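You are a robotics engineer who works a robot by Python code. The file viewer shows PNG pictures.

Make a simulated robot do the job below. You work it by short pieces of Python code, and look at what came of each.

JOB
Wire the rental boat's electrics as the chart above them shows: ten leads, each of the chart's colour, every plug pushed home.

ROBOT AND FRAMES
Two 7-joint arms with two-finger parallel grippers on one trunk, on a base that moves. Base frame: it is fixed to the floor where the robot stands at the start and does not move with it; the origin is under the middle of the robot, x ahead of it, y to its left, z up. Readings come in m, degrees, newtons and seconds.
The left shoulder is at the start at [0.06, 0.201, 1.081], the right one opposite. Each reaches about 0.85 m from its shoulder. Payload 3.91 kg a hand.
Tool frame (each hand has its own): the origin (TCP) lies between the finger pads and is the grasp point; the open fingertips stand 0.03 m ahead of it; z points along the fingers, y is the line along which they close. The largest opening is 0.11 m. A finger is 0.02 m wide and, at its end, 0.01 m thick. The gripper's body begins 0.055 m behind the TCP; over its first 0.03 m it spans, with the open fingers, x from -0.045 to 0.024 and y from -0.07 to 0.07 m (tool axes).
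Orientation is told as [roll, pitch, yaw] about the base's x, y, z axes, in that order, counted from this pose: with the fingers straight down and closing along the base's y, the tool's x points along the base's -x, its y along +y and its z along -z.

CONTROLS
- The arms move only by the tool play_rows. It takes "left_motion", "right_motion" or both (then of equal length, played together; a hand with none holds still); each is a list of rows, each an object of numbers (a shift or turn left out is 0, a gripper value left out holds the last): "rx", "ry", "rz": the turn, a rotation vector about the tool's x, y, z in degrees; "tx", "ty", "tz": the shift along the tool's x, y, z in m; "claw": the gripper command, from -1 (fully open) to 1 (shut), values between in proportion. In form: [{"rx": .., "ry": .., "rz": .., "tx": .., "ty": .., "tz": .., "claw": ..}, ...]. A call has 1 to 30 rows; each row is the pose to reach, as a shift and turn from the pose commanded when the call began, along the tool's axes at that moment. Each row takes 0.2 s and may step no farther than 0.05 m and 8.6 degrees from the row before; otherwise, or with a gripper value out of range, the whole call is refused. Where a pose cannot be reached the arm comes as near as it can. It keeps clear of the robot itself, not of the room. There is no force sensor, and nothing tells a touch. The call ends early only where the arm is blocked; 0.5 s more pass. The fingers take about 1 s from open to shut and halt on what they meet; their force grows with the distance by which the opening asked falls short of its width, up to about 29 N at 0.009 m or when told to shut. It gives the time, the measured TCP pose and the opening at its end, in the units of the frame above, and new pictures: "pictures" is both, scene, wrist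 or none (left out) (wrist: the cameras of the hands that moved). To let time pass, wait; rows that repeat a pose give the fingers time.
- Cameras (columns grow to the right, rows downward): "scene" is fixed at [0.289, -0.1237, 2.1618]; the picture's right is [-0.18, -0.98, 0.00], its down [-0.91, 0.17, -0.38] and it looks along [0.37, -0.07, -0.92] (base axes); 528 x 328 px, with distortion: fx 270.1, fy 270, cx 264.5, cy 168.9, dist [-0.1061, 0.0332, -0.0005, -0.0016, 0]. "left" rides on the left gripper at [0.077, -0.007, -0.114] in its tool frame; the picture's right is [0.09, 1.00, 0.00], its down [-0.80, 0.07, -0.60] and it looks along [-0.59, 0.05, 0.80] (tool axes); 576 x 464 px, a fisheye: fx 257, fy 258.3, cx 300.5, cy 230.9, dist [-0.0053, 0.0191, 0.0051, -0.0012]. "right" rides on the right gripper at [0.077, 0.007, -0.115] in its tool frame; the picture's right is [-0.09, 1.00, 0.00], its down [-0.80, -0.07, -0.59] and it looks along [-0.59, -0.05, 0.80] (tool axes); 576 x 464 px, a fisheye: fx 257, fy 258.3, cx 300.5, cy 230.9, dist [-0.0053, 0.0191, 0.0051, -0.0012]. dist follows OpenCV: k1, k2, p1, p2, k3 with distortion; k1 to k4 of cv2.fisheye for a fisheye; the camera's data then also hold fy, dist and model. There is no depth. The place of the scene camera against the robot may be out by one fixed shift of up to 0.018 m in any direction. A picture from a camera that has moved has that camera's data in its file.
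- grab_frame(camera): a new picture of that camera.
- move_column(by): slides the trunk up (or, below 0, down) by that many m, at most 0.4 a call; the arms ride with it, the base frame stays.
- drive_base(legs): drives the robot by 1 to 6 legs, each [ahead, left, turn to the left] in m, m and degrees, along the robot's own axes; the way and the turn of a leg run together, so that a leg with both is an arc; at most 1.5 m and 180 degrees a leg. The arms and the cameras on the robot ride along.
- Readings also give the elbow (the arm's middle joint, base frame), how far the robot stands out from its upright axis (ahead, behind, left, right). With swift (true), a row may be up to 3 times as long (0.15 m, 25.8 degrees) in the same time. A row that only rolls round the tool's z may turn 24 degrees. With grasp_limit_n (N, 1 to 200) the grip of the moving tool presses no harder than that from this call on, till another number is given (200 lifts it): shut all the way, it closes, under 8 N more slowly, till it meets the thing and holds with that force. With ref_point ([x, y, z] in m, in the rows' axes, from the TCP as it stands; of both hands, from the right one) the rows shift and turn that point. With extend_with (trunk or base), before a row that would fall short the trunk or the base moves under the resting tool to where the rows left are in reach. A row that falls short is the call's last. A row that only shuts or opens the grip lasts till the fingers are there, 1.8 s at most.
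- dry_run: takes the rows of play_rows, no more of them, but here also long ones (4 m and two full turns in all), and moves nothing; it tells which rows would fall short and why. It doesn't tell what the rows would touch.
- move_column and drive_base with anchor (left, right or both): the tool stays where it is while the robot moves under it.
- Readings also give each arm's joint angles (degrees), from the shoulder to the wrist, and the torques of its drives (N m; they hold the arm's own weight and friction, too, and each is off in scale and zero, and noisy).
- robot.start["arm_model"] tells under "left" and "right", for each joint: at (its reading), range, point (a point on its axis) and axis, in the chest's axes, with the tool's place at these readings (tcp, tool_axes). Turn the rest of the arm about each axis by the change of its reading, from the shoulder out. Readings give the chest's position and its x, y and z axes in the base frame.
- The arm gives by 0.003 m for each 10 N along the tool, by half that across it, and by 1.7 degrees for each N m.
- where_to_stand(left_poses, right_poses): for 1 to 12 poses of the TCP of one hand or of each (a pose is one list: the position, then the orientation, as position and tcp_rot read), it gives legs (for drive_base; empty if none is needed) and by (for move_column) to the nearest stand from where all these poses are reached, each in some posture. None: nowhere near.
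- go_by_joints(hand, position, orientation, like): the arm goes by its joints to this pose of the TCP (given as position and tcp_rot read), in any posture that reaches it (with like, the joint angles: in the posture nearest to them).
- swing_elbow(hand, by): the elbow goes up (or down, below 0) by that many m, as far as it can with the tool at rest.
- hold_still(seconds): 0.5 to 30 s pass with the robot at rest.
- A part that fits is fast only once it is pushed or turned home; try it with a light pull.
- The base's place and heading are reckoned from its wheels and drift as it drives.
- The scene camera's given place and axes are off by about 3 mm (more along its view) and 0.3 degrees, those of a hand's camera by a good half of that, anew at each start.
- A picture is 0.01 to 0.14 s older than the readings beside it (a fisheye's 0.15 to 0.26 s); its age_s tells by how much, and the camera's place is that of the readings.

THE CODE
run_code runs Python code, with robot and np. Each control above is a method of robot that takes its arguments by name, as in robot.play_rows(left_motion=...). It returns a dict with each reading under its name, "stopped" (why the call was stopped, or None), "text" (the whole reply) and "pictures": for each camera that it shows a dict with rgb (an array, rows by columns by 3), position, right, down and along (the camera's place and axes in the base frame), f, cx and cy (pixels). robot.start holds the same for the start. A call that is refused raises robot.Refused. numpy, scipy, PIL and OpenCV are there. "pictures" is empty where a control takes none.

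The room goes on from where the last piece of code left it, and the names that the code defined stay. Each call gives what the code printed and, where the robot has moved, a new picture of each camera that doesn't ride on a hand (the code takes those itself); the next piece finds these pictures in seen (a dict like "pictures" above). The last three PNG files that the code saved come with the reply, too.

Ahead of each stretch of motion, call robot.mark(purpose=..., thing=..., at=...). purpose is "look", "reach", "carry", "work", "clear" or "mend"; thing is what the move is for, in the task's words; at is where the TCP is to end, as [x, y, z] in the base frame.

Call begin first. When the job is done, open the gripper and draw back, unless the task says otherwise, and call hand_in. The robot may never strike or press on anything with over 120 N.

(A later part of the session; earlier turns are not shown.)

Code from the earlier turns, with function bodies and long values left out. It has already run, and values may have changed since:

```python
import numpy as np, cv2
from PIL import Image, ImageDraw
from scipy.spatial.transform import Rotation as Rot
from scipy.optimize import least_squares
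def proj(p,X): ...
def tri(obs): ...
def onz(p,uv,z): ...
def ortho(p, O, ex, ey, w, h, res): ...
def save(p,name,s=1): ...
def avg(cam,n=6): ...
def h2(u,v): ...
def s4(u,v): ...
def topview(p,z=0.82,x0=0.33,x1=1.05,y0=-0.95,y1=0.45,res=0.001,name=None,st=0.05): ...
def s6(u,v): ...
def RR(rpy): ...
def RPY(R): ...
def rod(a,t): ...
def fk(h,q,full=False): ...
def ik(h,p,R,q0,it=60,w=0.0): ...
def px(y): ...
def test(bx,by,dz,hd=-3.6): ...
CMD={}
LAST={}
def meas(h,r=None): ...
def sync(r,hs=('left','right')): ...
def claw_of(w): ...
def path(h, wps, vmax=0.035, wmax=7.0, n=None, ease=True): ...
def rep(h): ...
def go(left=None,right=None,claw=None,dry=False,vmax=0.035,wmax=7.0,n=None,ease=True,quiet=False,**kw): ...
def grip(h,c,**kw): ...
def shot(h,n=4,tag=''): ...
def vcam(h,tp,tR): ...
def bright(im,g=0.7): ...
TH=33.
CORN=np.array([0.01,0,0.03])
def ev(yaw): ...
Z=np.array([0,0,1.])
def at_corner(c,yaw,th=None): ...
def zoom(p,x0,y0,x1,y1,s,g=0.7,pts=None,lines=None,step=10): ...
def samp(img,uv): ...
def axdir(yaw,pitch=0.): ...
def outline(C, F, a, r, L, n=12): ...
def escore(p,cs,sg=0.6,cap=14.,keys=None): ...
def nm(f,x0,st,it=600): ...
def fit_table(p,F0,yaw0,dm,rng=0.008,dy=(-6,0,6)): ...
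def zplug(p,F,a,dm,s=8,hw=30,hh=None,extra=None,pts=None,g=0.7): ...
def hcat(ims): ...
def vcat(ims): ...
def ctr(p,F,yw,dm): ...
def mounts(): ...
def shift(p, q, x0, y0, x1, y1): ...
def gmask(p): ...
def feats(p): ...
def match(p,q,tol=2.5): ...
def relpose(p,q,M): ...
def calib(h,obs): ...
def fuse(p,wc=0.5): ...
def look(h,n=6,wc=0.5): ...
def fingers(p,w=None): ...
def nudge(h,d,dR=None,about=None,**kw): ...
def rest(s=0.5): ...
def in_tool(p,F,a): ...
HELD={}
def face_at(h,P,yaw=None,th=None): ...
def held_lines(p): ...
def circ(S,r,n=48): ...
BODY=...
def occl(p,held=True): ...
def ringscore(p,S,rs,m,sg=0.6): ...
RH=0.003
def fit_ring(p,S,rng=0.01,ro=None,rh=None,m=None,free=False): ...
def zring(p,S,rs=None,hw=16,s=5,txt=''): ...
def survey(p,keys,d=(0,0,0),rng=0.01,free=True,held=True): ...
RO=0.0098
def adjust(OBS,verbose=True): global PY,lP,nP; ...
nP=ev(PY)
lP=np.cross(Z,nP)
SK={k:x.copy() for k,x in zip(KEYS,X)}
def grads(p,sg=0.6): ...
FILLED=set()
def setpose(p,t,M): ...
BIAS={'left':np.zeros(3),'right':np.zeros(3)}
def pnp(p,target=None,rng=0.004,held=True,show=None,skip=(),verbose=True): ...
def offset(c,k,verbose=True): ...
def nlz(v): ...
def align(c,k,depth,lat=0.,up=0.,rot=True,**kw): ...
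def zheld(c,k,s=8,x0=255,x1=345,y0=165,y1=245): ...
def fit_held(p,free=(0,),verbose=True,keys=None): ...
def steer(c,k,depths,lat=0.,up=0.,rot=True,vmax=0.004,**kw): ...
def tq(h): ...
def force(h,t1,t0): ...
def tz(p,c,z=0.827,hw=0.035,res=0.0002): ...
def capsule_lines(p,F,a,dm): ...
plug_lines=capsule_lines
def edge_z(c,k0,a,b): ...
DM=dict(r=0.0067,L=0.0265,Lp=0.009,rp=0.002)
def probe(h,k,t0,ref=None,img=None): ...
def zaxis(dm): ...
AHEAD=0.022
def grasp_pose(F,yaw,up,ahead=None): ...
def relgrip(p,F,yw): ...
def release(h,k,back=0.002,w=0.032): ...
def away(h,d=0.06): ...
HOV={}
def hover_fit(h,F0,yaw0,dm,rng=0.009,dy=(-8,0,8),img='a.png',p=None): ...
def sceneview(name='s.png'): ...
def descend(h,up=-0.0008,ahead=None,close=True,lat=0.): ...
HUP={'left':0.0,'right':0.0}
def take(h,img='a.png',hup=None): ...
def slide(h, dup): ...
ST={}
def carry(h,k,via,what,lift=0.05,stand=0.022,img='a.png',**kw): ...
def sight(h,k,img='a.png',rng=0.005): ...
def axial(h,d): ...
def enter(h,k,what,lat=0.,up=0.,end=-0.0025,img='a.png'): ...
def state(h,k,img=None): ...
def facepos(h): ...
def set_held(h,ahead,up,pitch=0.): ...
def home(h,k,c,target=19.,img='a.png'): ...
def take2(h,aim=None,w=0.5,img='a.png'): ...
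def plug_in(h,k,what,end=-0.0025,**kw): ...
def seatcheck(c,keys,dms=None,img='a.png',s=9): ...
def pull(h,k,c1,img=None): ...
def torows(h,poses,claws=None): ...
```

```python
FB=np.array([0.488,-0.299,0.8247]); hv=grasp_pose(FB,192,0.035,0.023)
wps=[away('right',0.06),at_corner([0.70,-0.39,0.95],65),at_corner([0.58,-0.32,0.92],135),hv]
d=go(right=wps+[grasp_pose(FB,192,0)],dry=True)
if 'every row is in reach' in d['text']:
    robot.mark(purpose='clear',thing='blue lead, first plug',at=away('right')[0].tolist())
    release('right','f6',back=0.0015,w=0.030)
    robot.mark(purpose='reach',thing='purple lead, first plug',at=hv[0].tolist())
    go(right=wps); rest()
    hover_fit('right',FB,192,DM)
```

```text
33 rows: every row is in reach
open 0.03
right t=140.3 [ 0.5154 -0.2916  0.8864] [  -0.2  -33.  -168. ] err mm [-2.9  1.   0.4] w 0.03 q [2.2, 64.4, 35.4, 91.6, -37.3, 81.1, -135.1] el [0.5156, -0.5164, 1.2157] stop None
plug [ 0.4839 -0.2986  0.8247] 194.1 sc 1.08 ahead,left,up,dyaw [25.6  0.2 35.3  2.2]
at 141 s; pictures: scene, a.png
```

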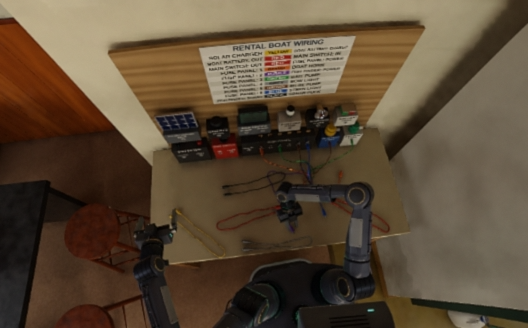

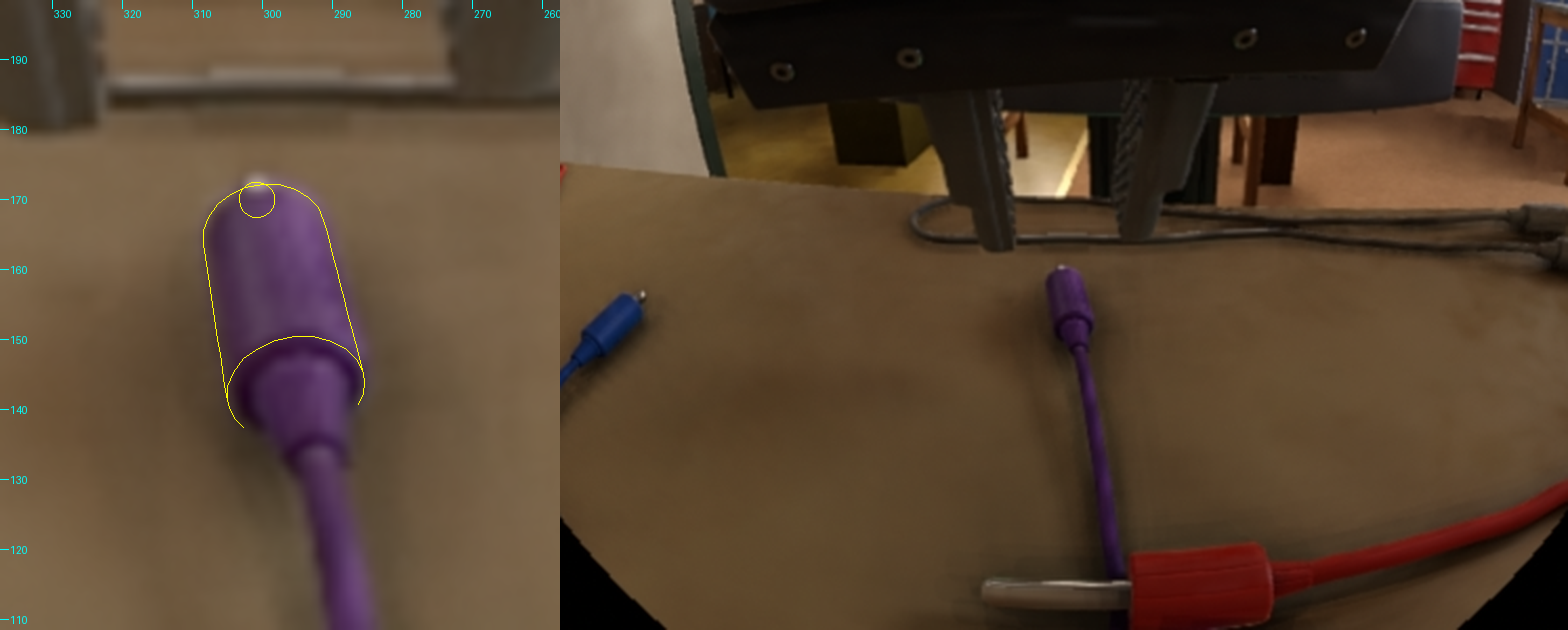

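```python
robot.mark(purpose='reach',thing='purple lead, first plug',at=grasp_pose(HOV['right']['F'],194,0)[0].tolist())
descend('right',up=-0.0009,ahead=0.021); G=take2('right',w=0.3,img='b.png')
if 0.011<LAST['r']['right_grip_width']<0.014:
    c=carry('right','f2',[(0.52,-0.375,0.84,175),(0.60,-0.375,0.91,115),(0.72,-0.31,0.96,55),(0.82,-0.265,0.92,3)],'purple lead, first plug, to fuse panel 2',lift=0.012)
    sceneview()
```

```text
force [ 0.3 -0.2 -2.5]
right t=142.8 [ 0.5123 -0.2919  0.8505] [   0.4  -33.3 -165.9] err mm [-1.4  1.2  0.7] w 0.0127 q [1.8, 68.8, 33.1, 91.0, -40.4, 78.8, -136.2] el [0.5242, -0.5055, 1.1922] stop None
force [ 0.1 -0.4 -1.7]
held fit (0, 1) [ 0.71 -0.82] sc 0.60 (from 0.56)
held fit (0, 1, 4, 5) [  3.11   1.23  -2.17 -33.06] sc 1.16 (from 0.56)
held: face from corner [30.2  0.   4.3] corner z 0.82
by the aim the height would be +4.25 mm
held [27.7  0.   5.6]
33 rows: every row is in reach
right t=150.3 [ 0.873  -0.2632  0.9125] [  0.1 -32.7  -3.3] err mm [-1.2  1.4  0.1] w 0.0128 q [-33.4, 76.3, -37.1, 52.2, 5.1, 32.9, 24.1] el [0.4857, -0.3123, 1.2186] stop None
pnp d [-3.2  0.8  0.2] [-0.05 -0.14 -0.03] sd [0.1 0.1 0.1] swI(-0.0,0.0) swO(0.1,0.0) fP(-0.1,0.1) f2(0.2,0.0) f4(-0.1,-0.0) fiL(0.1,-0.0) horn(0.0,-0.0)
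face-socket (in,left,up) mm [-22.23   0.98   0.11] yaw,pitch [-0.17 -0.08]
held fit (0, 1) [0.15 0.14] sc 0.63 (from 0.63)
held fit (0, 1, 3) [-0.05  0.17 -1.33] sc 0.64 (from 0.63)
at 151 s; pictures: scene, b.png, a.png, s.png
```

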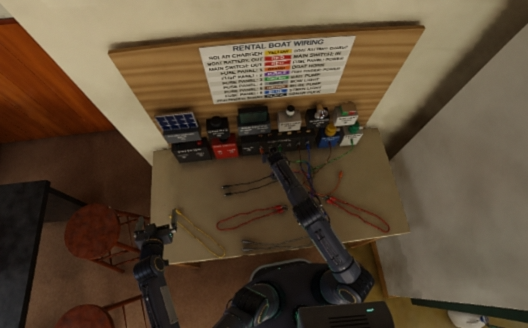

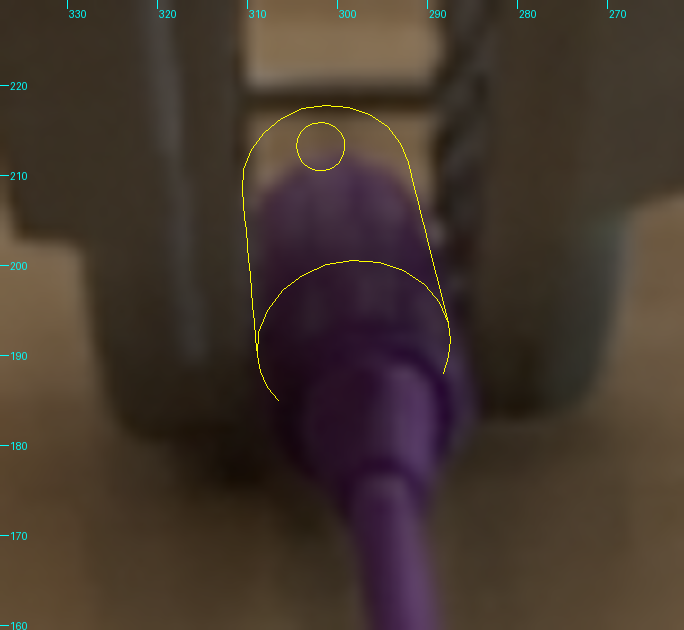

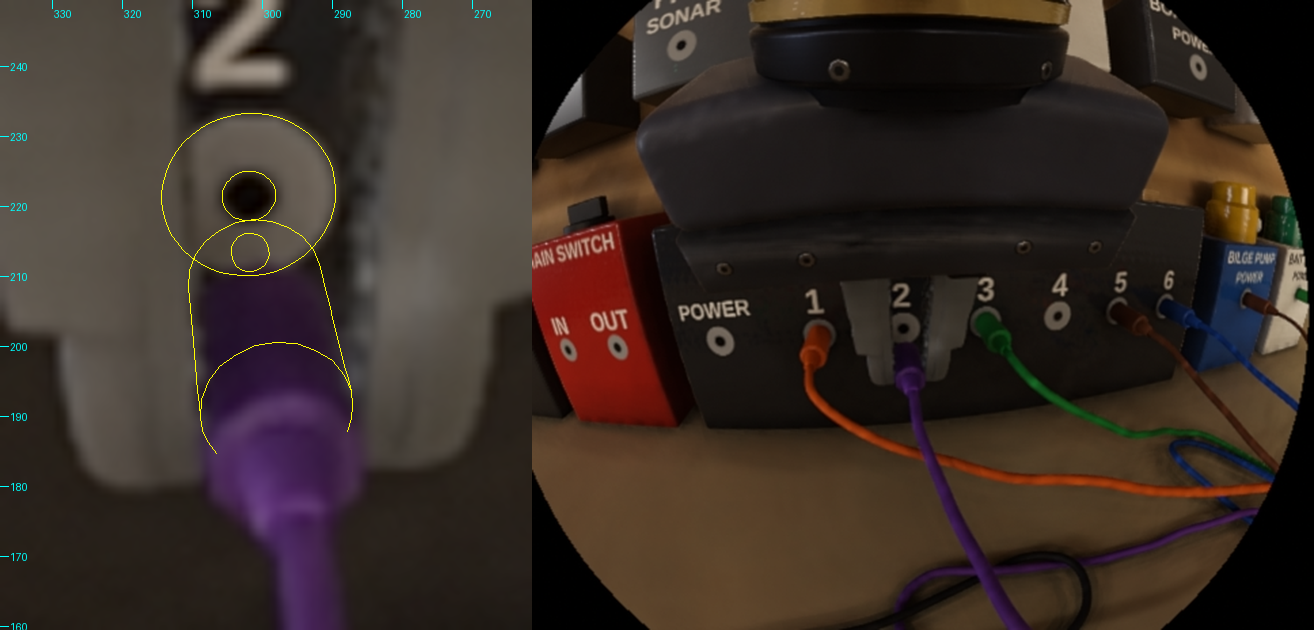

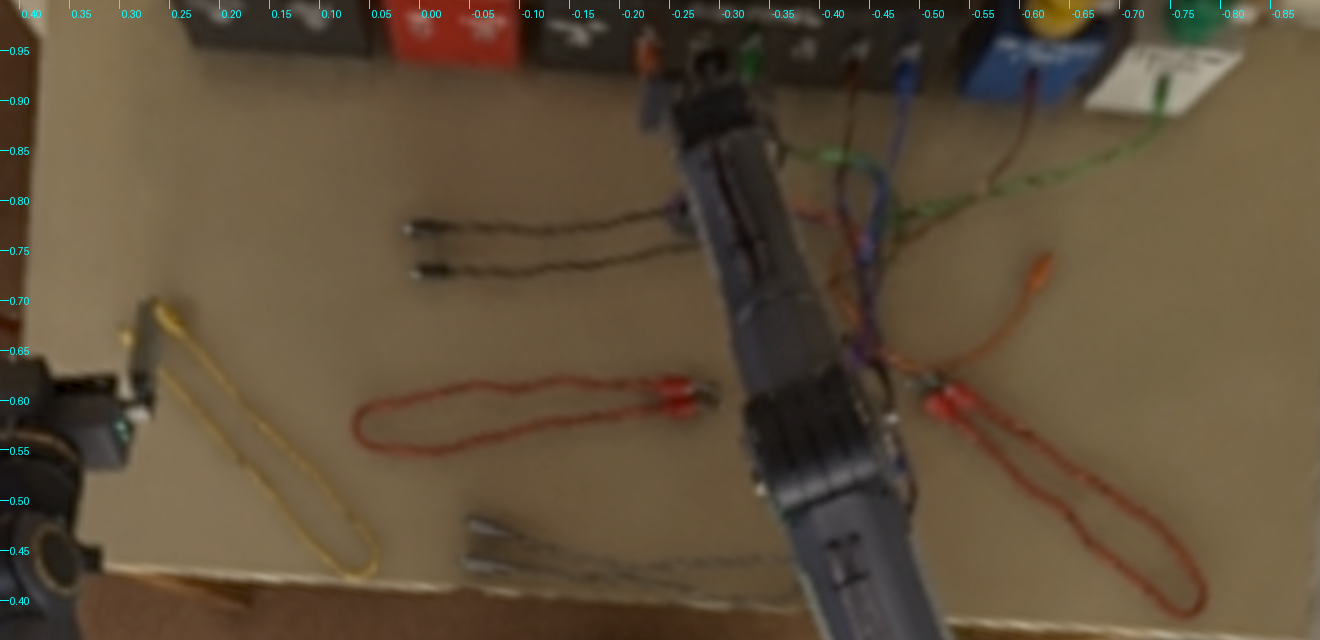

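```python
set_held('right',0.0212,0.0042,0); x=fit_held(ST['right']['p'],(0,1)); fit_held(ST['right']['p'],(0,1,3))
c=ST['right']['c']; offset(c,'f2'); zheld(c,'f2',s=7,x0=262,x1=338,y0=160,y1=250).save('b.png')
if abs(x[0])<1.0:
    axial('right',x[0]*0.0005); c=plug_in('right','f2','purple lead, first plug, into fuse panel 2')
```

```text
held fit (0, 1) [-0.21 -0.08] sc 0.89 (from 0.88)
held fit (0, 1, 3) [ 0.25 -0.12  0.49] sc 0.89 (from 0.88)
face-socket (in,left,up) mm [-28.77   1.    -1.26] yaw,pitch [-0.17 -0.08]
right t=151.8 [ 0.8958 -0.2655  0.9145] [ -0.1 -32.9  -2.8] err mm [-4.7  1.7  0.9] w 0.0128 q [-29.7, 79.4, -36.3, 43.0, 5.0, 37.5, 22.8] el [0.499, -0.3188, 1.1963] stop None
face-socket [-5.68 -0.12  0.38] ang [ 0.36 -0.02] force [ 6.2  0.6 -1.9] n 5 slip [ 0.17 -0.03]
face-socket [0.1  0.13 0.28] ang [ 0.29 -0.79] force [18.1  0.5 -2.2] n 5 slip [ 0.34 -0.18]
seat gap by the picture -0.70 mm
face-socket [0.05 0.07 0.21] ang [0.43 0.58] force [-5.8 -1.1  0.9] n 5 slip [ 0.36 -0.11]
moved under the pull -0.05 mm
at 155 s; pictures: scene, b.png, a.png
```

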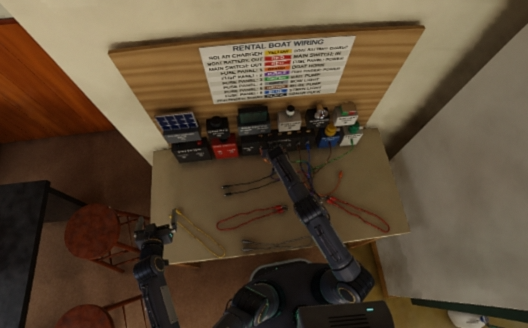

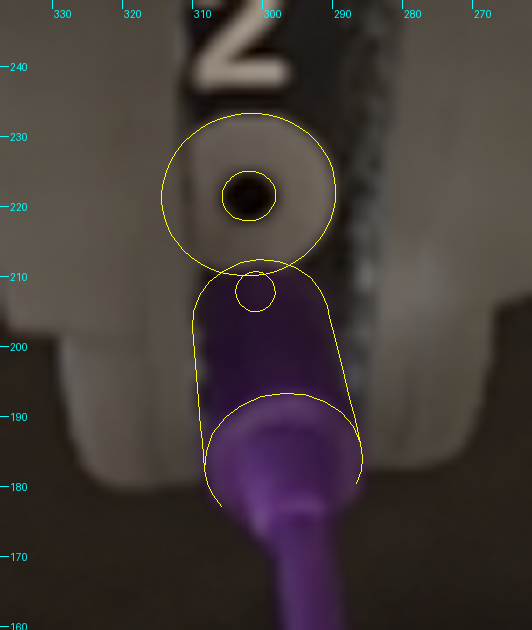

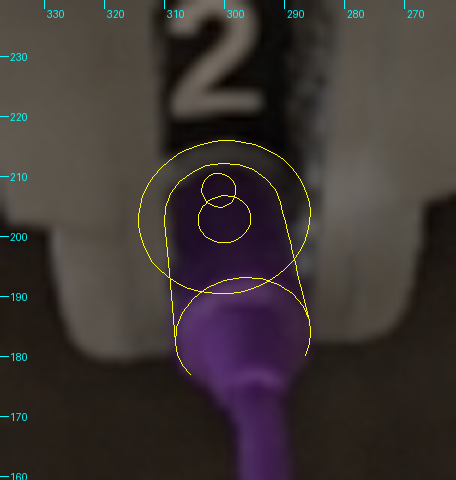

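```python
FB=np.array([0.487,-0.046,0.8247]); hv=grasp_pose(FB,72,0.035,0.023)
wps=[away('right',0.06),at_corner([0.66,-0.16,0.93],40),hv]
d=go(right=wps+[grasp_pose(FB,72,0)],dry=True)
if 'every row is in reach' in d['text']:
    robot.mark(purpose='clear',thing='purple lead, first plug',at=away('right')[0].tolist())
    release('right','f2',back=0.002,w=0.030)
    robot.mark(purpose='reach',thing='grey lead, first plug',at=hv[0].tolist())
    go(right=wps); rest()
    hover_fit('right',FB,72,DM)
```

```text
18 rows: every row is in reach
open 0.0295
right t=160.7 [ 0.4752 -0.0758  0.8858] [ -0.1 -33.1  72.3] err mm [-2.2 -0.4 -0.2] w 0.0295 q [-47.3, 55.8, -0.5, 114.0, -13.2, -5.2, -13.7] el [0.4012, -0.3252, 1.3318] stop None
plug [ 0.4869 -0.0489  0.8247] 71.7 sc 1.11 ahead,left,up,dyaw [20.9 -2.2 34.6 -0.6]
at 161 s; pictures: scene, a.png
```

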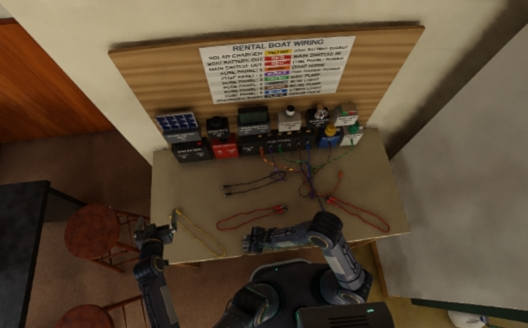

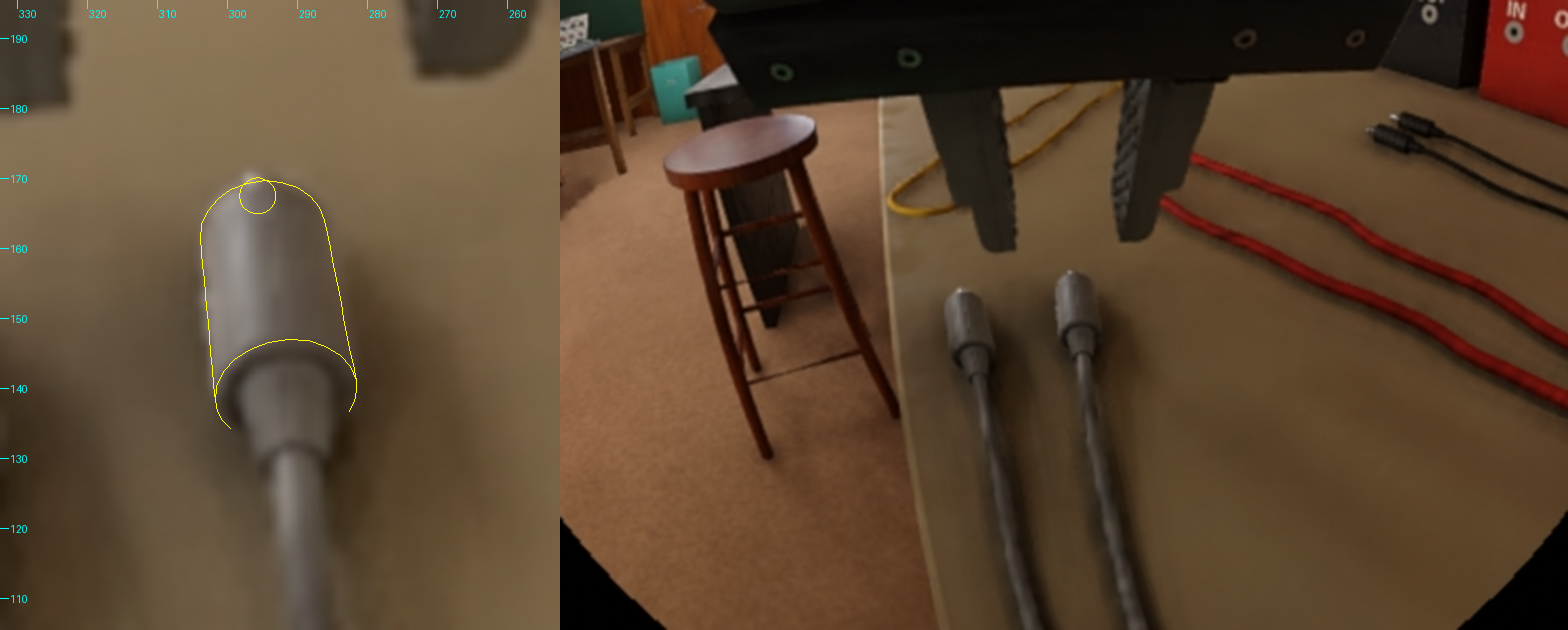

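```python
def take2(h,aim=None,w=0.4,img='a.png'):
    V=HOV[h]; p=look(h); dm=V['dm']; B=RR([0,-TH,0]).T; aim=aim or AHEAD
    up=dm['r']-0.0025+HUP[h]
    HELD[h]=H=dict(F=CORN+B@np.array([aim,0,up]),dm=dm,th=TH,ref=p)
    t,M=p['tool']; C=np.array(p['position'])
    g=np.arange(-0.005,0.005,0.00025); sc=[escore(p,outline(C,t+M@(H['F']+B[:,0]*x),M@B[:,0],dm['r'],dm['L']))*(1-(x/0.02)**2) for x in g]
    x=g[np.argmax(sc)]; H['F']=H['F']+B[:,0]*x
    print('held: face from corner',(B.T@(H['F']-CORN)*1e3).round(1),'corner z',round((t+M@CORN)[2],4),'sc %.2f'%max(sc))
    zoom(p,262,160,338,235,6,lines=held_lines(p)).save(img)
    slide(h,float(np.clip(x*0.52*w,-0.0008,0.0003))); return p
robot.mark(purpose='reach',thing='grey lead, first plug',at=grasp_pose(HOV['right']['F'],72,0)[0].tolist())
descend('right',up=-0.001); G=take2('right',img='b.png')
if 0.011<LAST['r']['right_grip_width']<0.014:
    c=carry('right','f4',[(0.55,-0.22,0.95,50),(0.67,-0.38,0.99,20),(0.81,-0.365,0.925,-2)],'grey lead, first plug, to fuse panel 4',lift=0.04)
    sceneview()
```

```text
force [-0.3 -0.8  1.4]
right t=163.3 [ 0.4774 -0.0756  0.851 ] [  0.1 -32.9  71.5] err mm [-1.8  1.5  0.6] w 0.0123 q [-46.8, 61.7, -1.7, 112.6, -13.2, -9.6, -14.0] el [0.4156, -0.3048, 1.305] stop None
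force [-0.9 -1.8  2. ]
held: face from corner [22.5  0.   4.2] corner z 0.8199 sc 0.55
held [22.3  0.   4.3]
21 rows: every row is in reach
right t=168.0 [ 0.8739 -0.3626  0.9123] [ -0.2 -32.6  -2.8] err mm [-1.1  0.6 -1. ] w 0.0122 q [-24.7, 68.0, -32.5, 61.5, 3.9, 26.3, 12.7] el [0.4972, -0.3765, 1.2461] stop None
pnp d [-3.7  0.5 -0. ] [-0.07 -0.08  0.  ] sd [0.2 0.2 0.1] swO(0.2,0.1) fP(-0.0,0.0) f4(-0.2,-0.1) fiR(-0.0,-0.0) horn(-0.0,0.0)
face-socket (in,left,up) mm [-22.22  -0.56  -0.23] yaw,pitch [ 0.27 -0.23]
held fit (0, 1) [-1.32 -0.07] sc 1.01 (from 0.96)
held fit (0, 1, 3) [-0.18 -0.08  0.83] sc 1.01 (from 0.96)
at 168 s; pictures: scene, b.png, a.png, s.png
```

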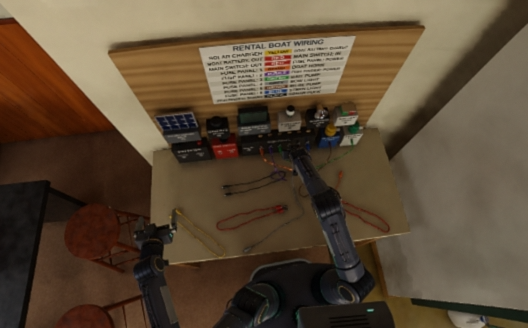

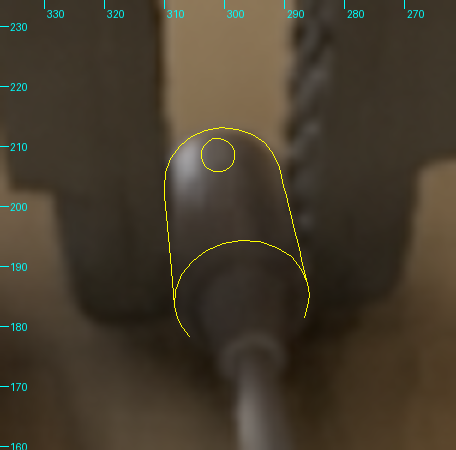

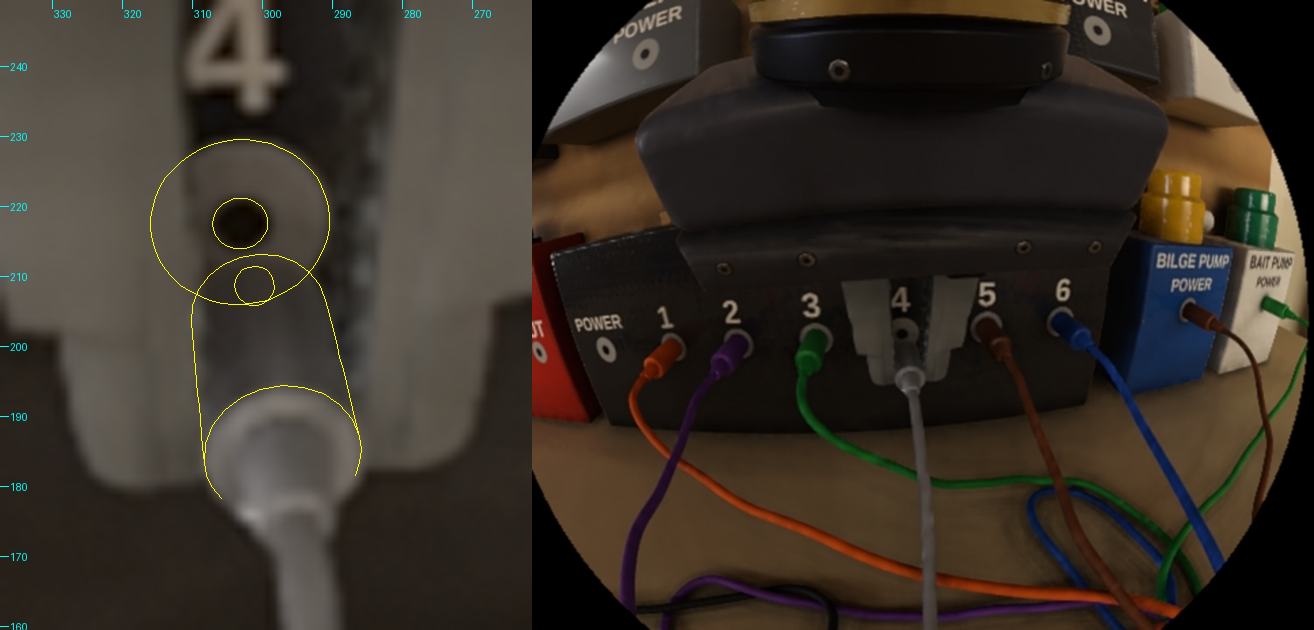

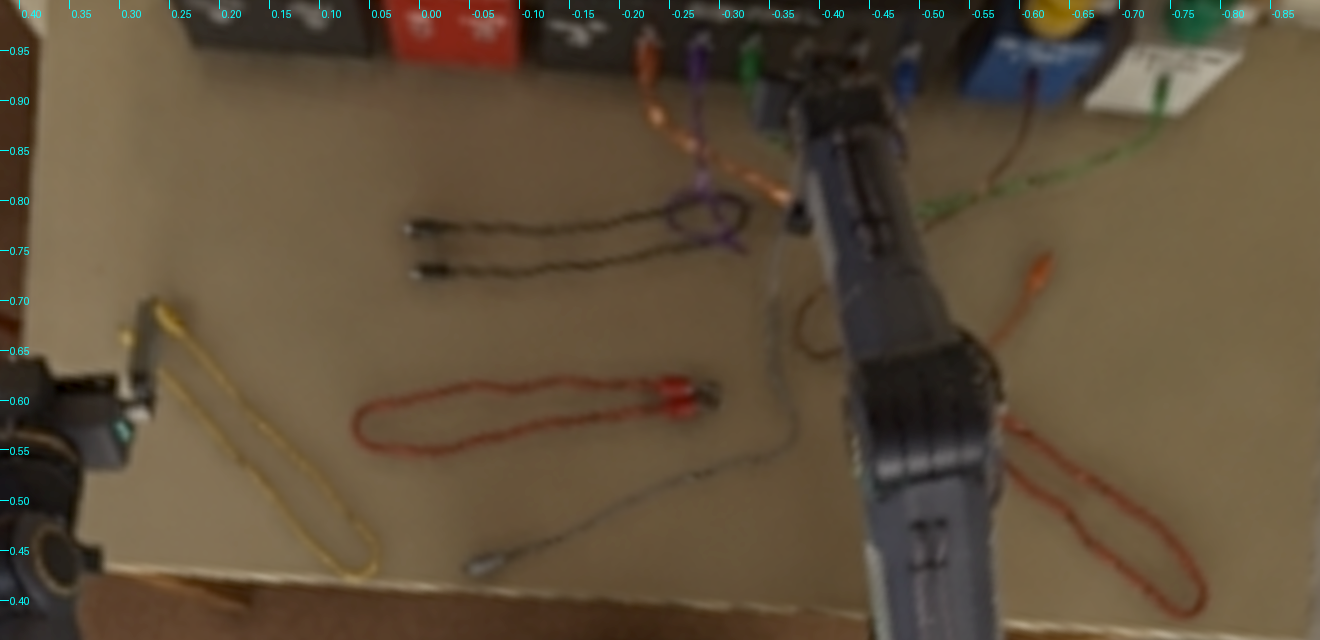

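```python
set_held('right',0.0215,0.0041,0); offset(ST['right']['c'],'f4')
c=plug_in('right','f4','grey lead, first plug, into fuse panel 4')
seatcheck(ST['right']['c'],['f2','f6'],img='b.png',s=6)
```

```text
face-socket (in,left,up) mm [-23.03  -0.57  -0.43] yaw,pitch [ 0.27 -0.23]
right t=169.6 [ 0.8907 -0.3626  0.9135] [ -0.3 -32.5  -3.2] err mm [-4.7  1.1 -0.1] w 0.0122 q [-22.9, 70.6, -32.4, 54.8, 4.0, 30.1, 13.0] el [0.5027, -0.3762, 1.2303] stop None
face-socket [-5.77 -0.27  0.22] ang [-0.19 -0.47] force [ 7.6 -1.   0.9] n 2 slip [-0.09  0.  ]
face-socket [-0.47 -0.41  0.09] ang [-0.3  -0.81] force [19.4 -0.7 -1.7] n 2 slip [-0.07 -0.03]
seat gap by the picture 0.28 mm
face-socket [-0.66 -0.38  0.04] ang [-0.3   0.36] force [-3.8 -0.7  2.1] n 2 slip [0.02 0.1 ]
moved under the pull -0.19 mm
f2 face at 0.6 mm, sc 1.15
f6 face at 0.8 mm, sc 1.27
at 173 s; pictures: scene, a.png, b.png
```

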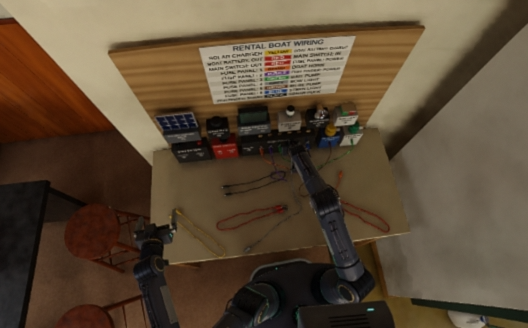

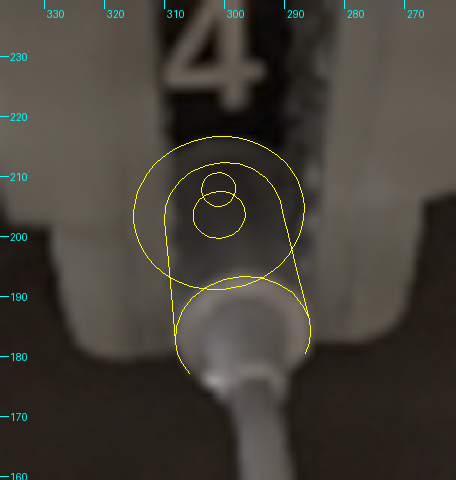

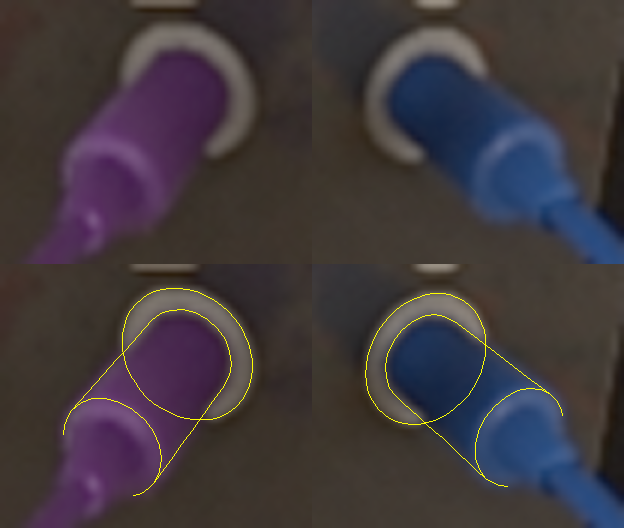

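```python
lib9=r'''
DMS={}
def occl(p,held=True):
    m=np.zeros((464,576),np.uint8); cv2.circle(m,(300,231),290,255,-1); m=255-m
    cv2.fillPoly(m,[BODY[p['hand']]],255); t,M=p['tool']; w=p['w']
    for s in (1,-1):
        for z0,z1,th in ((0.0,0.03,0.0115),(-0.055,0.0105,0.0155)):
            X=np.array([[x,s*(w/2+y),z] for x in (-.01,.01) for y in (0,th) for z in (z0,z1)])
            cv2.fillConvexPoly(m,cv2.convexHull(proj(p,X@M.T+t).round().astype(np.int32)),255)
    if held and HELD.get(p['hand']):
        cv2.fillConvexPoly(m,cv2.convexHull(np.vstack(held_lines(p)).round().astype(np.int32)),255)
    for k in FILLED:
        dm=DMS.get(k,DM); d=SK[k]-p['position']
        if d@p['along']/np.linalg.norm(d)<0.2: continue
        X=np.vstack([circ(SK[k]-0.001*nP,dm['r']-0.0004,16),circ(SK[k]-dm['L']*nP-0.001*Z,dm['r']+0.001,16),circ(SK[k]-(dm['L']+0.02)*nP-0.003*Z,0.005,16)])
        cv2.fillConvexPoly(m,cv2.convexHull(proj(p,X).round().astype(np.int32)),255)
    return cv2.dilate(m,np.ones((3,3),np.uint8))
def pnp(p,target=None,rng=0.004,held=True,show=None,skip=(),verbose=True):
    h=p['hand']; t,M=p['tool']; t=t+BIAS[h]; q=setpose(p,t,M); grads(q); grads(q,0.9); m=occl(q,held); obs=[]; ims=[]
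    def seen_(q,k):
        d=SK[k]-q['position']; D=np.linalg.norm(d)
        return (D<0.55 and d@nP/D>0.3 and d@q['along']/D>0.3),D
    for k,S in SK.items():
        ok,D=seen_(q,k)
        if k in skip or k in FILLED or not ok: continue
        if ringscore(q,S,[(RO,1),(RH,.6)],m)[1]<(0.15 if k==target else 0.6): continue
        S2,sc,vis,_=fit_ring(q,S,rng=rng*(1 if D<0.3 else 1.4),m=m)
        if sc<3.0 or vis<0.15: continue
        obs.append((k,proj(q,S2),0.15 if vis>0.9 else 0.3 if vis>0.5 else 0.4,sc,vis)); ims.append(zring(q,S2,txt=k))
    def pose(x): return setpose(q,t+x[:3]*1e-3,Rot.from_rotvec(x[3:],degrees=True).as_matrix()@M)
    def f(x):
        c=pose(x); return np.concatenate([(proj(c,SK[o[0]])-o[1])/o[2] for o in obs]+[x[:3]/1.5,x[3:]/0.2])
    r=least_squares(f,np.zeros(6),loss='soft_l1'); c=pose(r.x)
    m=occl(c,held); n0=len(obs)
    for k in FILLED:
        ok,D=seen_(c,k)
        if k in skip or k in DMS or not ok or ringscore(c,SK[k],[(RO,1)],m)[1]<0.3: continue
        ff=lambda x:-ringscore(c,SK[k]+x[0]*lP+x[1]*Z,[(RO,1)],m)[0]
        g=np.arange(-0.0015,0.0016,0.0005); x,v=nm(ff,min([(ff((i,j)),(i,j)) for i in g for j in g])[1],[.0003,.0003])
        if -v>3.5 and np.abs(x).max()<0.0025: obs.append((k,proj(c,SK[k]+x[0]*lP+x[1]*Z),0.35,-v,0.5))
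    if len(obs)>n0: r=least_squares(f,r.x,loss='soft_l1'); c=pose(r.x)
    sd=np.sqrt(np.diag(np.linalg.inv(r.jac.T@r.jac)))
    c['obs']=obs; c['ims']=ims; c['dpose']=c['tool'][0]-p['tool'][0]
    if verbose: print('pnp d',(c['dpose']*1e3).round(1),r.x[3:].round(2),'sd',sd[:3].round(1),' '.join('%s(%.1f,%.1f)'%(o[0],*(o[1]-proj(c,SK[o[0]]))) for o in obs))
    return c
'''
open('lib9.py','w').write(lib9); exec(lib9)
c=pnp(ST['right']['p'],'f4'); offset(c,'f4')
FB=np.array([0.628,-0.426,0.8247]); hv=grasp_pose(FB,178,0.045,0.023)
wps=[away('right',0.06),at_corner([0.72,-0.39,0.95],60),at_corner([0.66,-0.42,0.92],125),hv]
d=go(right=wps+[grasp_pose(FB,178,0)],dry=True)
if 'every row is in reach' in d['text']:
    robot.mark(purpose='clear',thing='grey lead, first plug',at=away('right')[0].tolist())
    release('right','f4',back=0.0015,w=0.026)
    robot.mark(purpose='reach',thing='purple lead, second plug',at=hv[0].tolist())
    go(right=wps); rest()
    hover_fit('right',FB,178,DM,rng=0.012,dy=(-16,-8,0,8,16))
```

```text
pnp d [-3.7  0.5 -0. ] [-0.08 -0.09 -0.  ] sd [0.1 0.1 0.1] swO(0.2,0.1) fP(-0.0,0.1) f4(-0.2,-0.0) fiR(-0.0,-0.1) horn(0.0,0.0) f5(-0.1,-0.0) f6(-0.0,0.1) bait(0.4,-0.3) f3(0.2,-0.2) bilge(-0.1,0.3) f2(0.1,-0.1) f1(0.1,-0.1)
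face-socket (in,left,up) mm [-23.    -0.58  -0.41] yaw,pitch [ 0.26 -0.21]
31 rows: every row is in reach
open 0.0261
right t=181.1 [ 0.657  -0.4271  0.8964] [ -0.4 -33.2 177.9] err mm [-1.9 -0.   0.4] w 0.0261 q [12.0, 65.9, 28.3, 61.8, -35.6, 95.9, -153.4] el [0.5114, -0.5636, 1.189] stop None
plug [ 0.6317 -0.4264  0.8247] 163.1 sc 1.06 ahead,left,up,dyaw [ 18.3   5.7  44.9 -14.7]
at 182 s; pictures: scene, a.png
```

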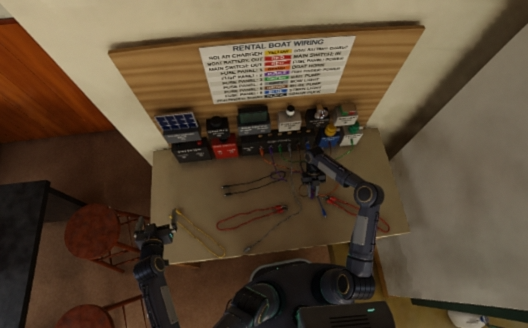

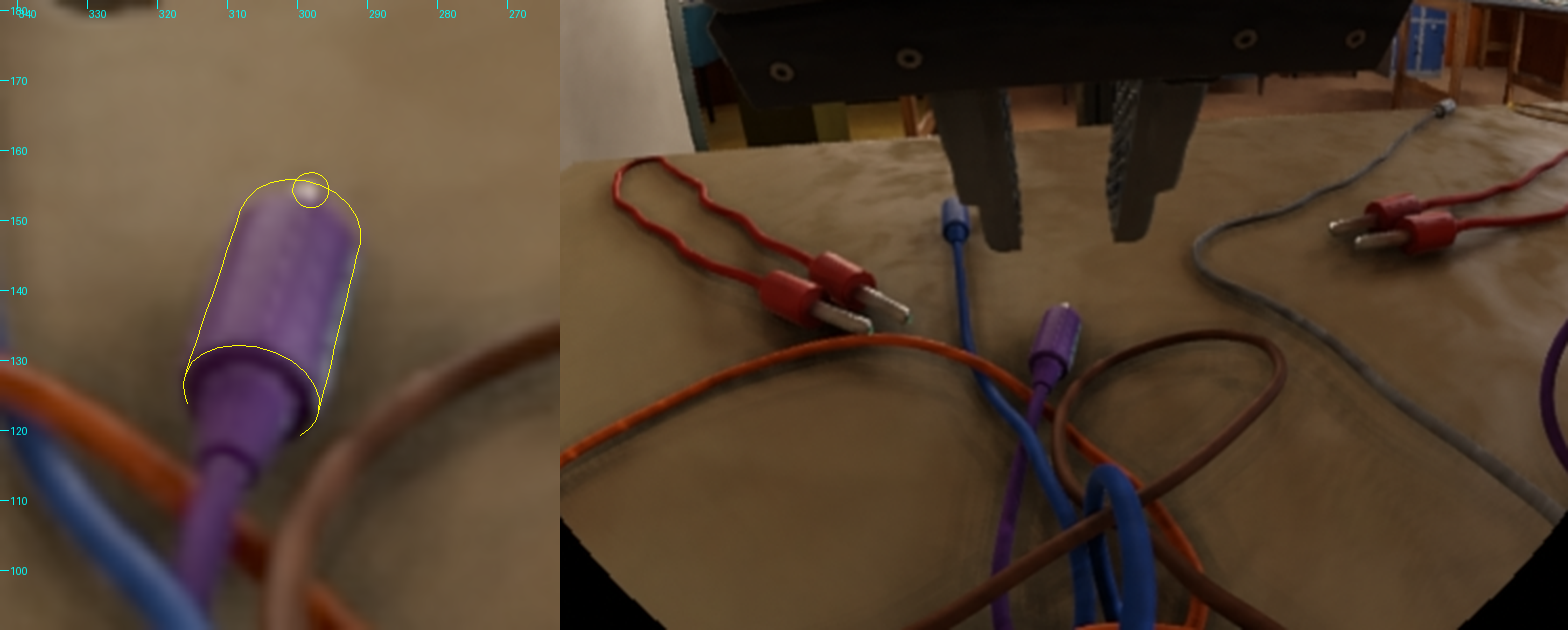

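```python
def footprint(h,w,ahead=0.022,lat=0.,z=0.821,img='a.png',half=0.05,F=None,yaw=None,p=None):
    V=HOV[h]; F=V['F'] if F is None else F; yaw=V['yaw'] if yaw is None else yaw; a=ev(yaw); l=ev(yaw+90); res=0.0002
    O=np.array([F[0],F[1],z])+a*0.035+l*half
    im=bright(Image.fromarray(ortho(p or V['p'],O,-l,-a,2*half,0.11,res))); d=ImageDraw.Draw(im)
    T=lambda aa,ll:((half-ll)/res,(0.035-aa)/res)
    for s in (1,-1):
        y0,y1=lat+s*w/2,lat+s*(w/2+0.011)
        d.polygon([T(-ahead-0.004,y0),T(-ahead+0.009,y0),T(-ahead+0.009,y1),T(-ahead-0.004,y1)],outline='yellow'); d.line([T(-ahead,y0),T(-ahead,y1)],fill='cyan')
        d.polygon([T(-ahead-0.009,y0),T(-ahead+0.017,y0),T(-ahead+0.017,y1),T(-ahead-0.009,y1)],outline='white')
    if img: im.save(img)
    return im
hcat([footprint('right',0.02,0.021,img=None,z=z) for z in (0.821,0.828)]).save('a.png')
```

```text
at 182 s; pictures: a.png
```

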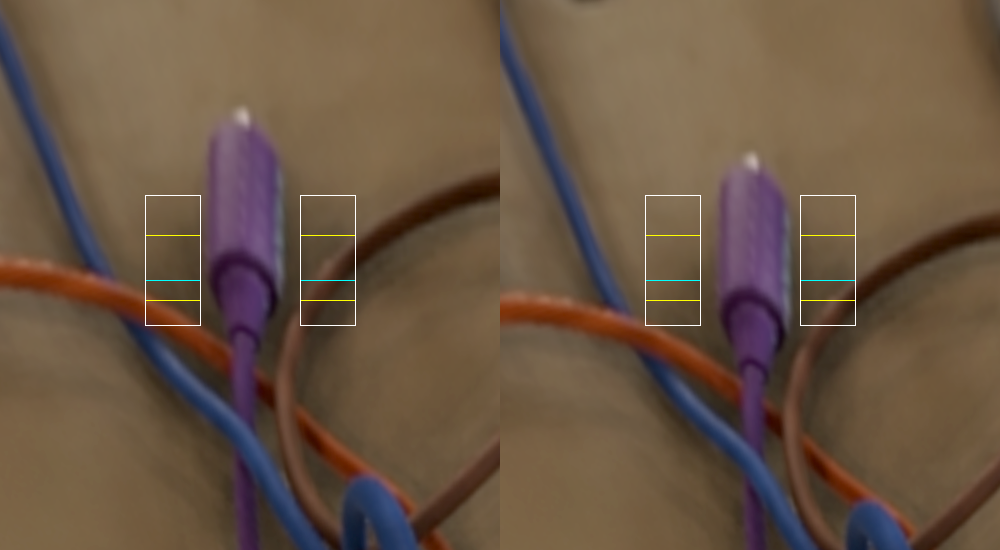

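```python
V=HOV['right']; p=V['p']; C=np.array(p['position'])
x,fv=nm(lambda x:-escore(p,outline(C,np.array([x[0],x[1],0.8247]),axdir(x[2],x[3]),DM['r'],DM['L'])),[V['F'][0],V['F'][1],V['yaw'],-2],[.0005,.0005,2,1.5]); print(x,fv)
V['F']=np.array([x[0],x[1],0.8247]); V['yaw']=x[2]
def rel_pose(h,up,ahead,lat=0.):
    V=HOV[h]; t,M=V['p']['tool']; pt,Rt=grasp_pose(V['F']+lat*ev(V['yaw']+90),V['yaw'],up,ahead); p,R=V['p']['cmd']
    c=p+R@CORN+(pt+Rt@CORN-t-M@CORN); Rn=Rt@M.T@R; return c-Rn@CORN,Rn
robot.mark(purpose='reach',thing='purple lead, second plug',at=grasp_pose(V['F'],V['yaw'],0)[0].tolist())
go(right=[rel_pose('right',0.02,0.013)],claw={'right':claw_of(0.022)},vmax=0.015,wmax=5,ease=False,quiet=True)
P=[rel_pose('right',u,a) for u,a in ((0.009,0.013),(0.002,0.014),(0.0005,0.018),(-0.0007,0.021))]
r=robot.play_rows(right_motion=torows('right',P)); LAST['r']=r; CMD['right']=P[-1]; rest(); rep('right'); print(force('right',tq('right'),V['tq']))
p=look('right'); F,yw,sc=fit_table(p,V['F'],V['yaw'],DM,0.004,(-4,0,4)); print(F,yw,relgrip(p,F,yw))
zoom(p,240,130,360,235,8,lines=plug_lines(p,F,ev(yw),DM)).save('a.png')
```

```text
[  0.6328  -0.4268 164.6043  -3.2935] -1.1008887416493969
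right t=184.3 [ 0.6605 -0.4336  0.8507] [  0.4 -32.8 164.7] err mm [-1.1  2.1  0.3] w 0.0224 q [15.7, 69.1, 26.5, 61.4, -32.7, 89.0, -145.9] el [0.5132, -0.5773, 1.1632] stop None
[-0.2  0.1 -0.8]
[ 0.6334 -0.4254  0.8247] 162.3528751202461 [21.1 -0.7 -0.5 -2.4]
at 184 s; pictures: scene, a.png
```

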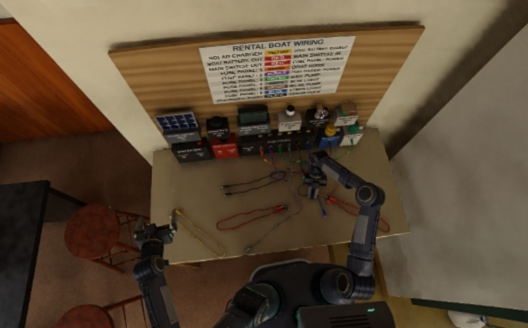

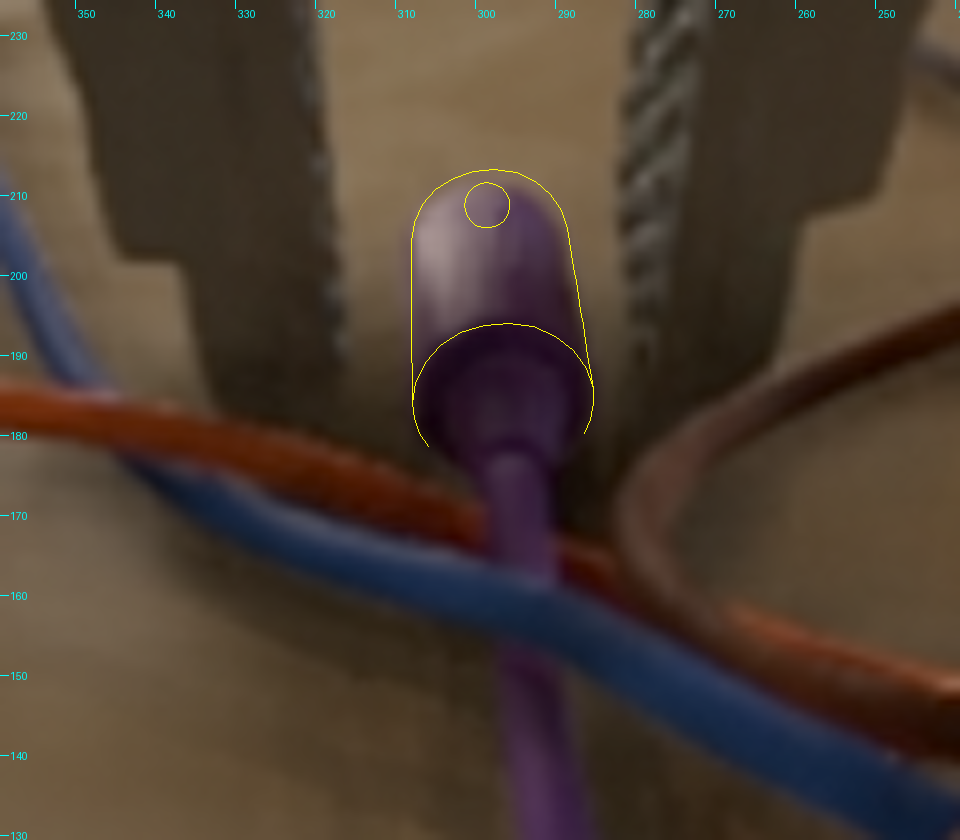

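```python
grip('right',1.0); G=take2('right',aim=0.021,img='b.png')
p0,R0_=CMD['right']
wps=[(p0+[0,0,0.04],R0_),face_at('right',[0.66,-0.38,0.94],105),face_at('right',[0.75,-0.30,1.01],40)]
robot.mark(purpose='carry',thing='purple lead, second plug, to the fish finder POWER',at=face_at('right',SK['fiR'])[0].tolist())
if 0.011<LAST['r']['right_grip_width']<0.014:
    go(right=wps,vmax=0.025); rest(); p=look('right'); print(tq('right'))
    save(p['rgb'][::-1,::-1],'a.png',1.5); sceneview()
```

```text
right t=185.3 [ 0.6606 -0.4348  0.8507] [  0.4 -33.  164.8] err mm [-1.   0.9  0.3] w 0.0126 q [15.7, 69.2, 26.5, 61.0, -32.7, 89.2, -146.0] el [0.5142, -0.5758, 1.1665] stop None
held: face from corner [23.8  0.   4.2] corner z 0.82 sc 0.52
held [23.2  0.   4.5]
right t=190.3 [ 0.7255 -0.3193  1.0373] [ -0. -33.  40.] err mm [-0.6  0.7  1.2] w 0.0126 q [-12.2, 33.8, 1.5, 92.6, -8.4, 29.3, -24.7] el [0.3955, -0.5129, 1.3615] stop None
[ -4.9  -13.1    2.48  -5.53   0.16  -0.68   0.03]
at 193 s; pictures: scene, b.png, a.png, s.png
```

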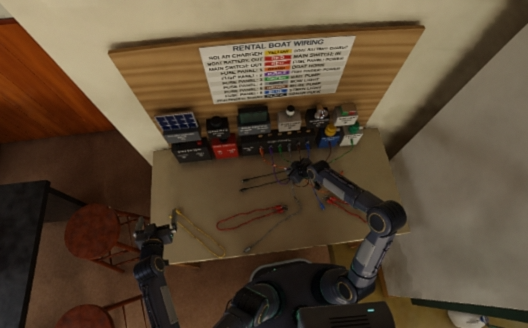

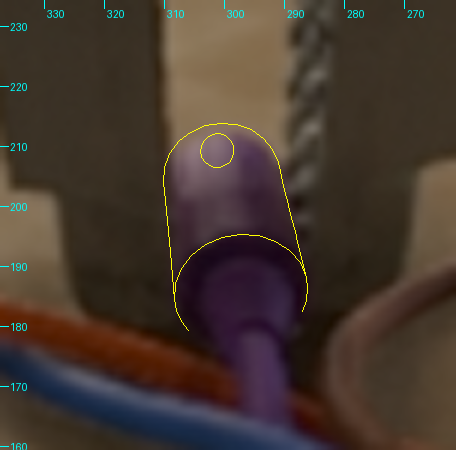

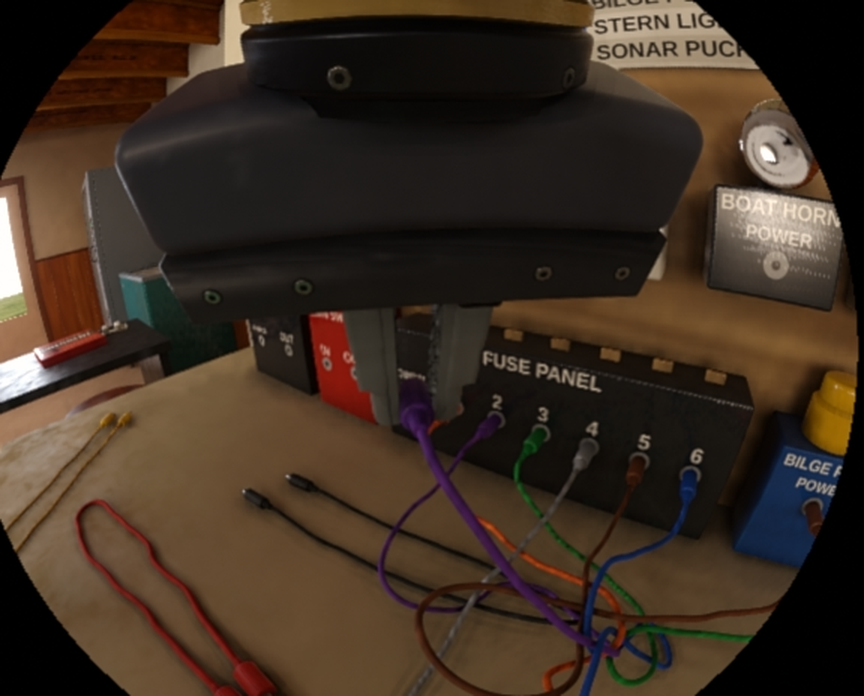

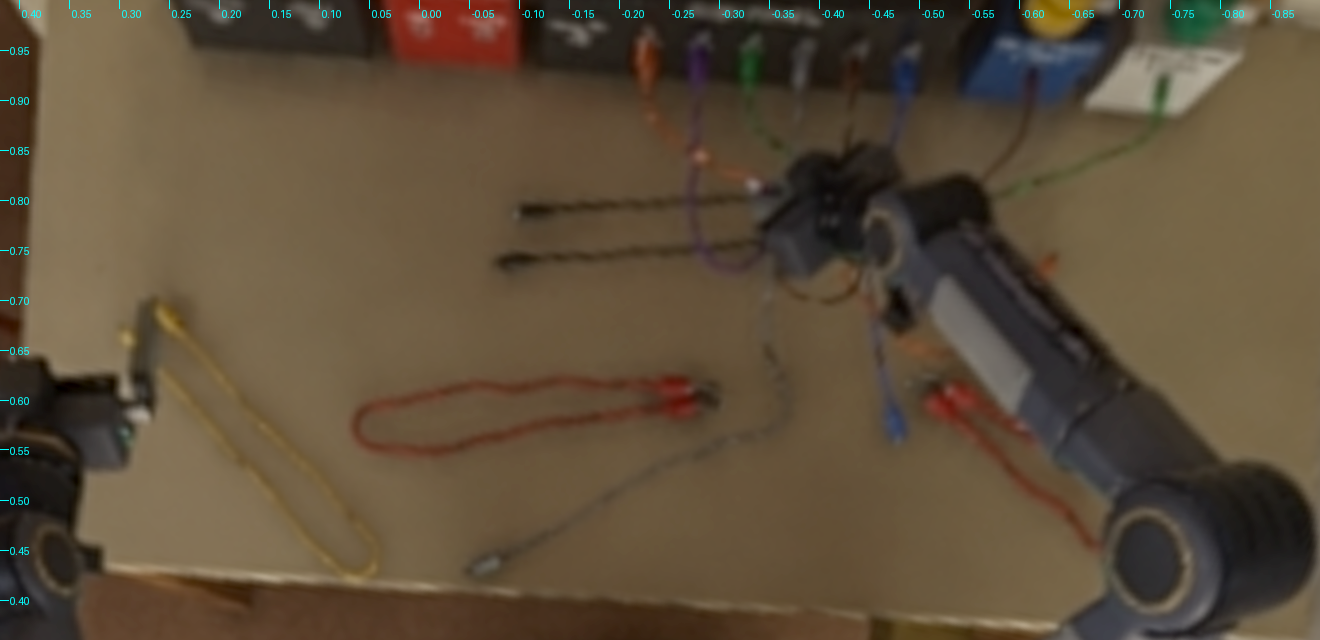

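```python
p=look('right',12); RT=p
zoom(p,100,0,340,150,6,g=0.6,step=20).save('a.png')
bright(topview(p,z=0.825,x0=0.66,x1=0.90,y0=-0.52,y1=-0.05,res=0.00033,st=0.02),0.6).save('b.png')
```

```text
at 193 s; pictures: a.png, b.png
```

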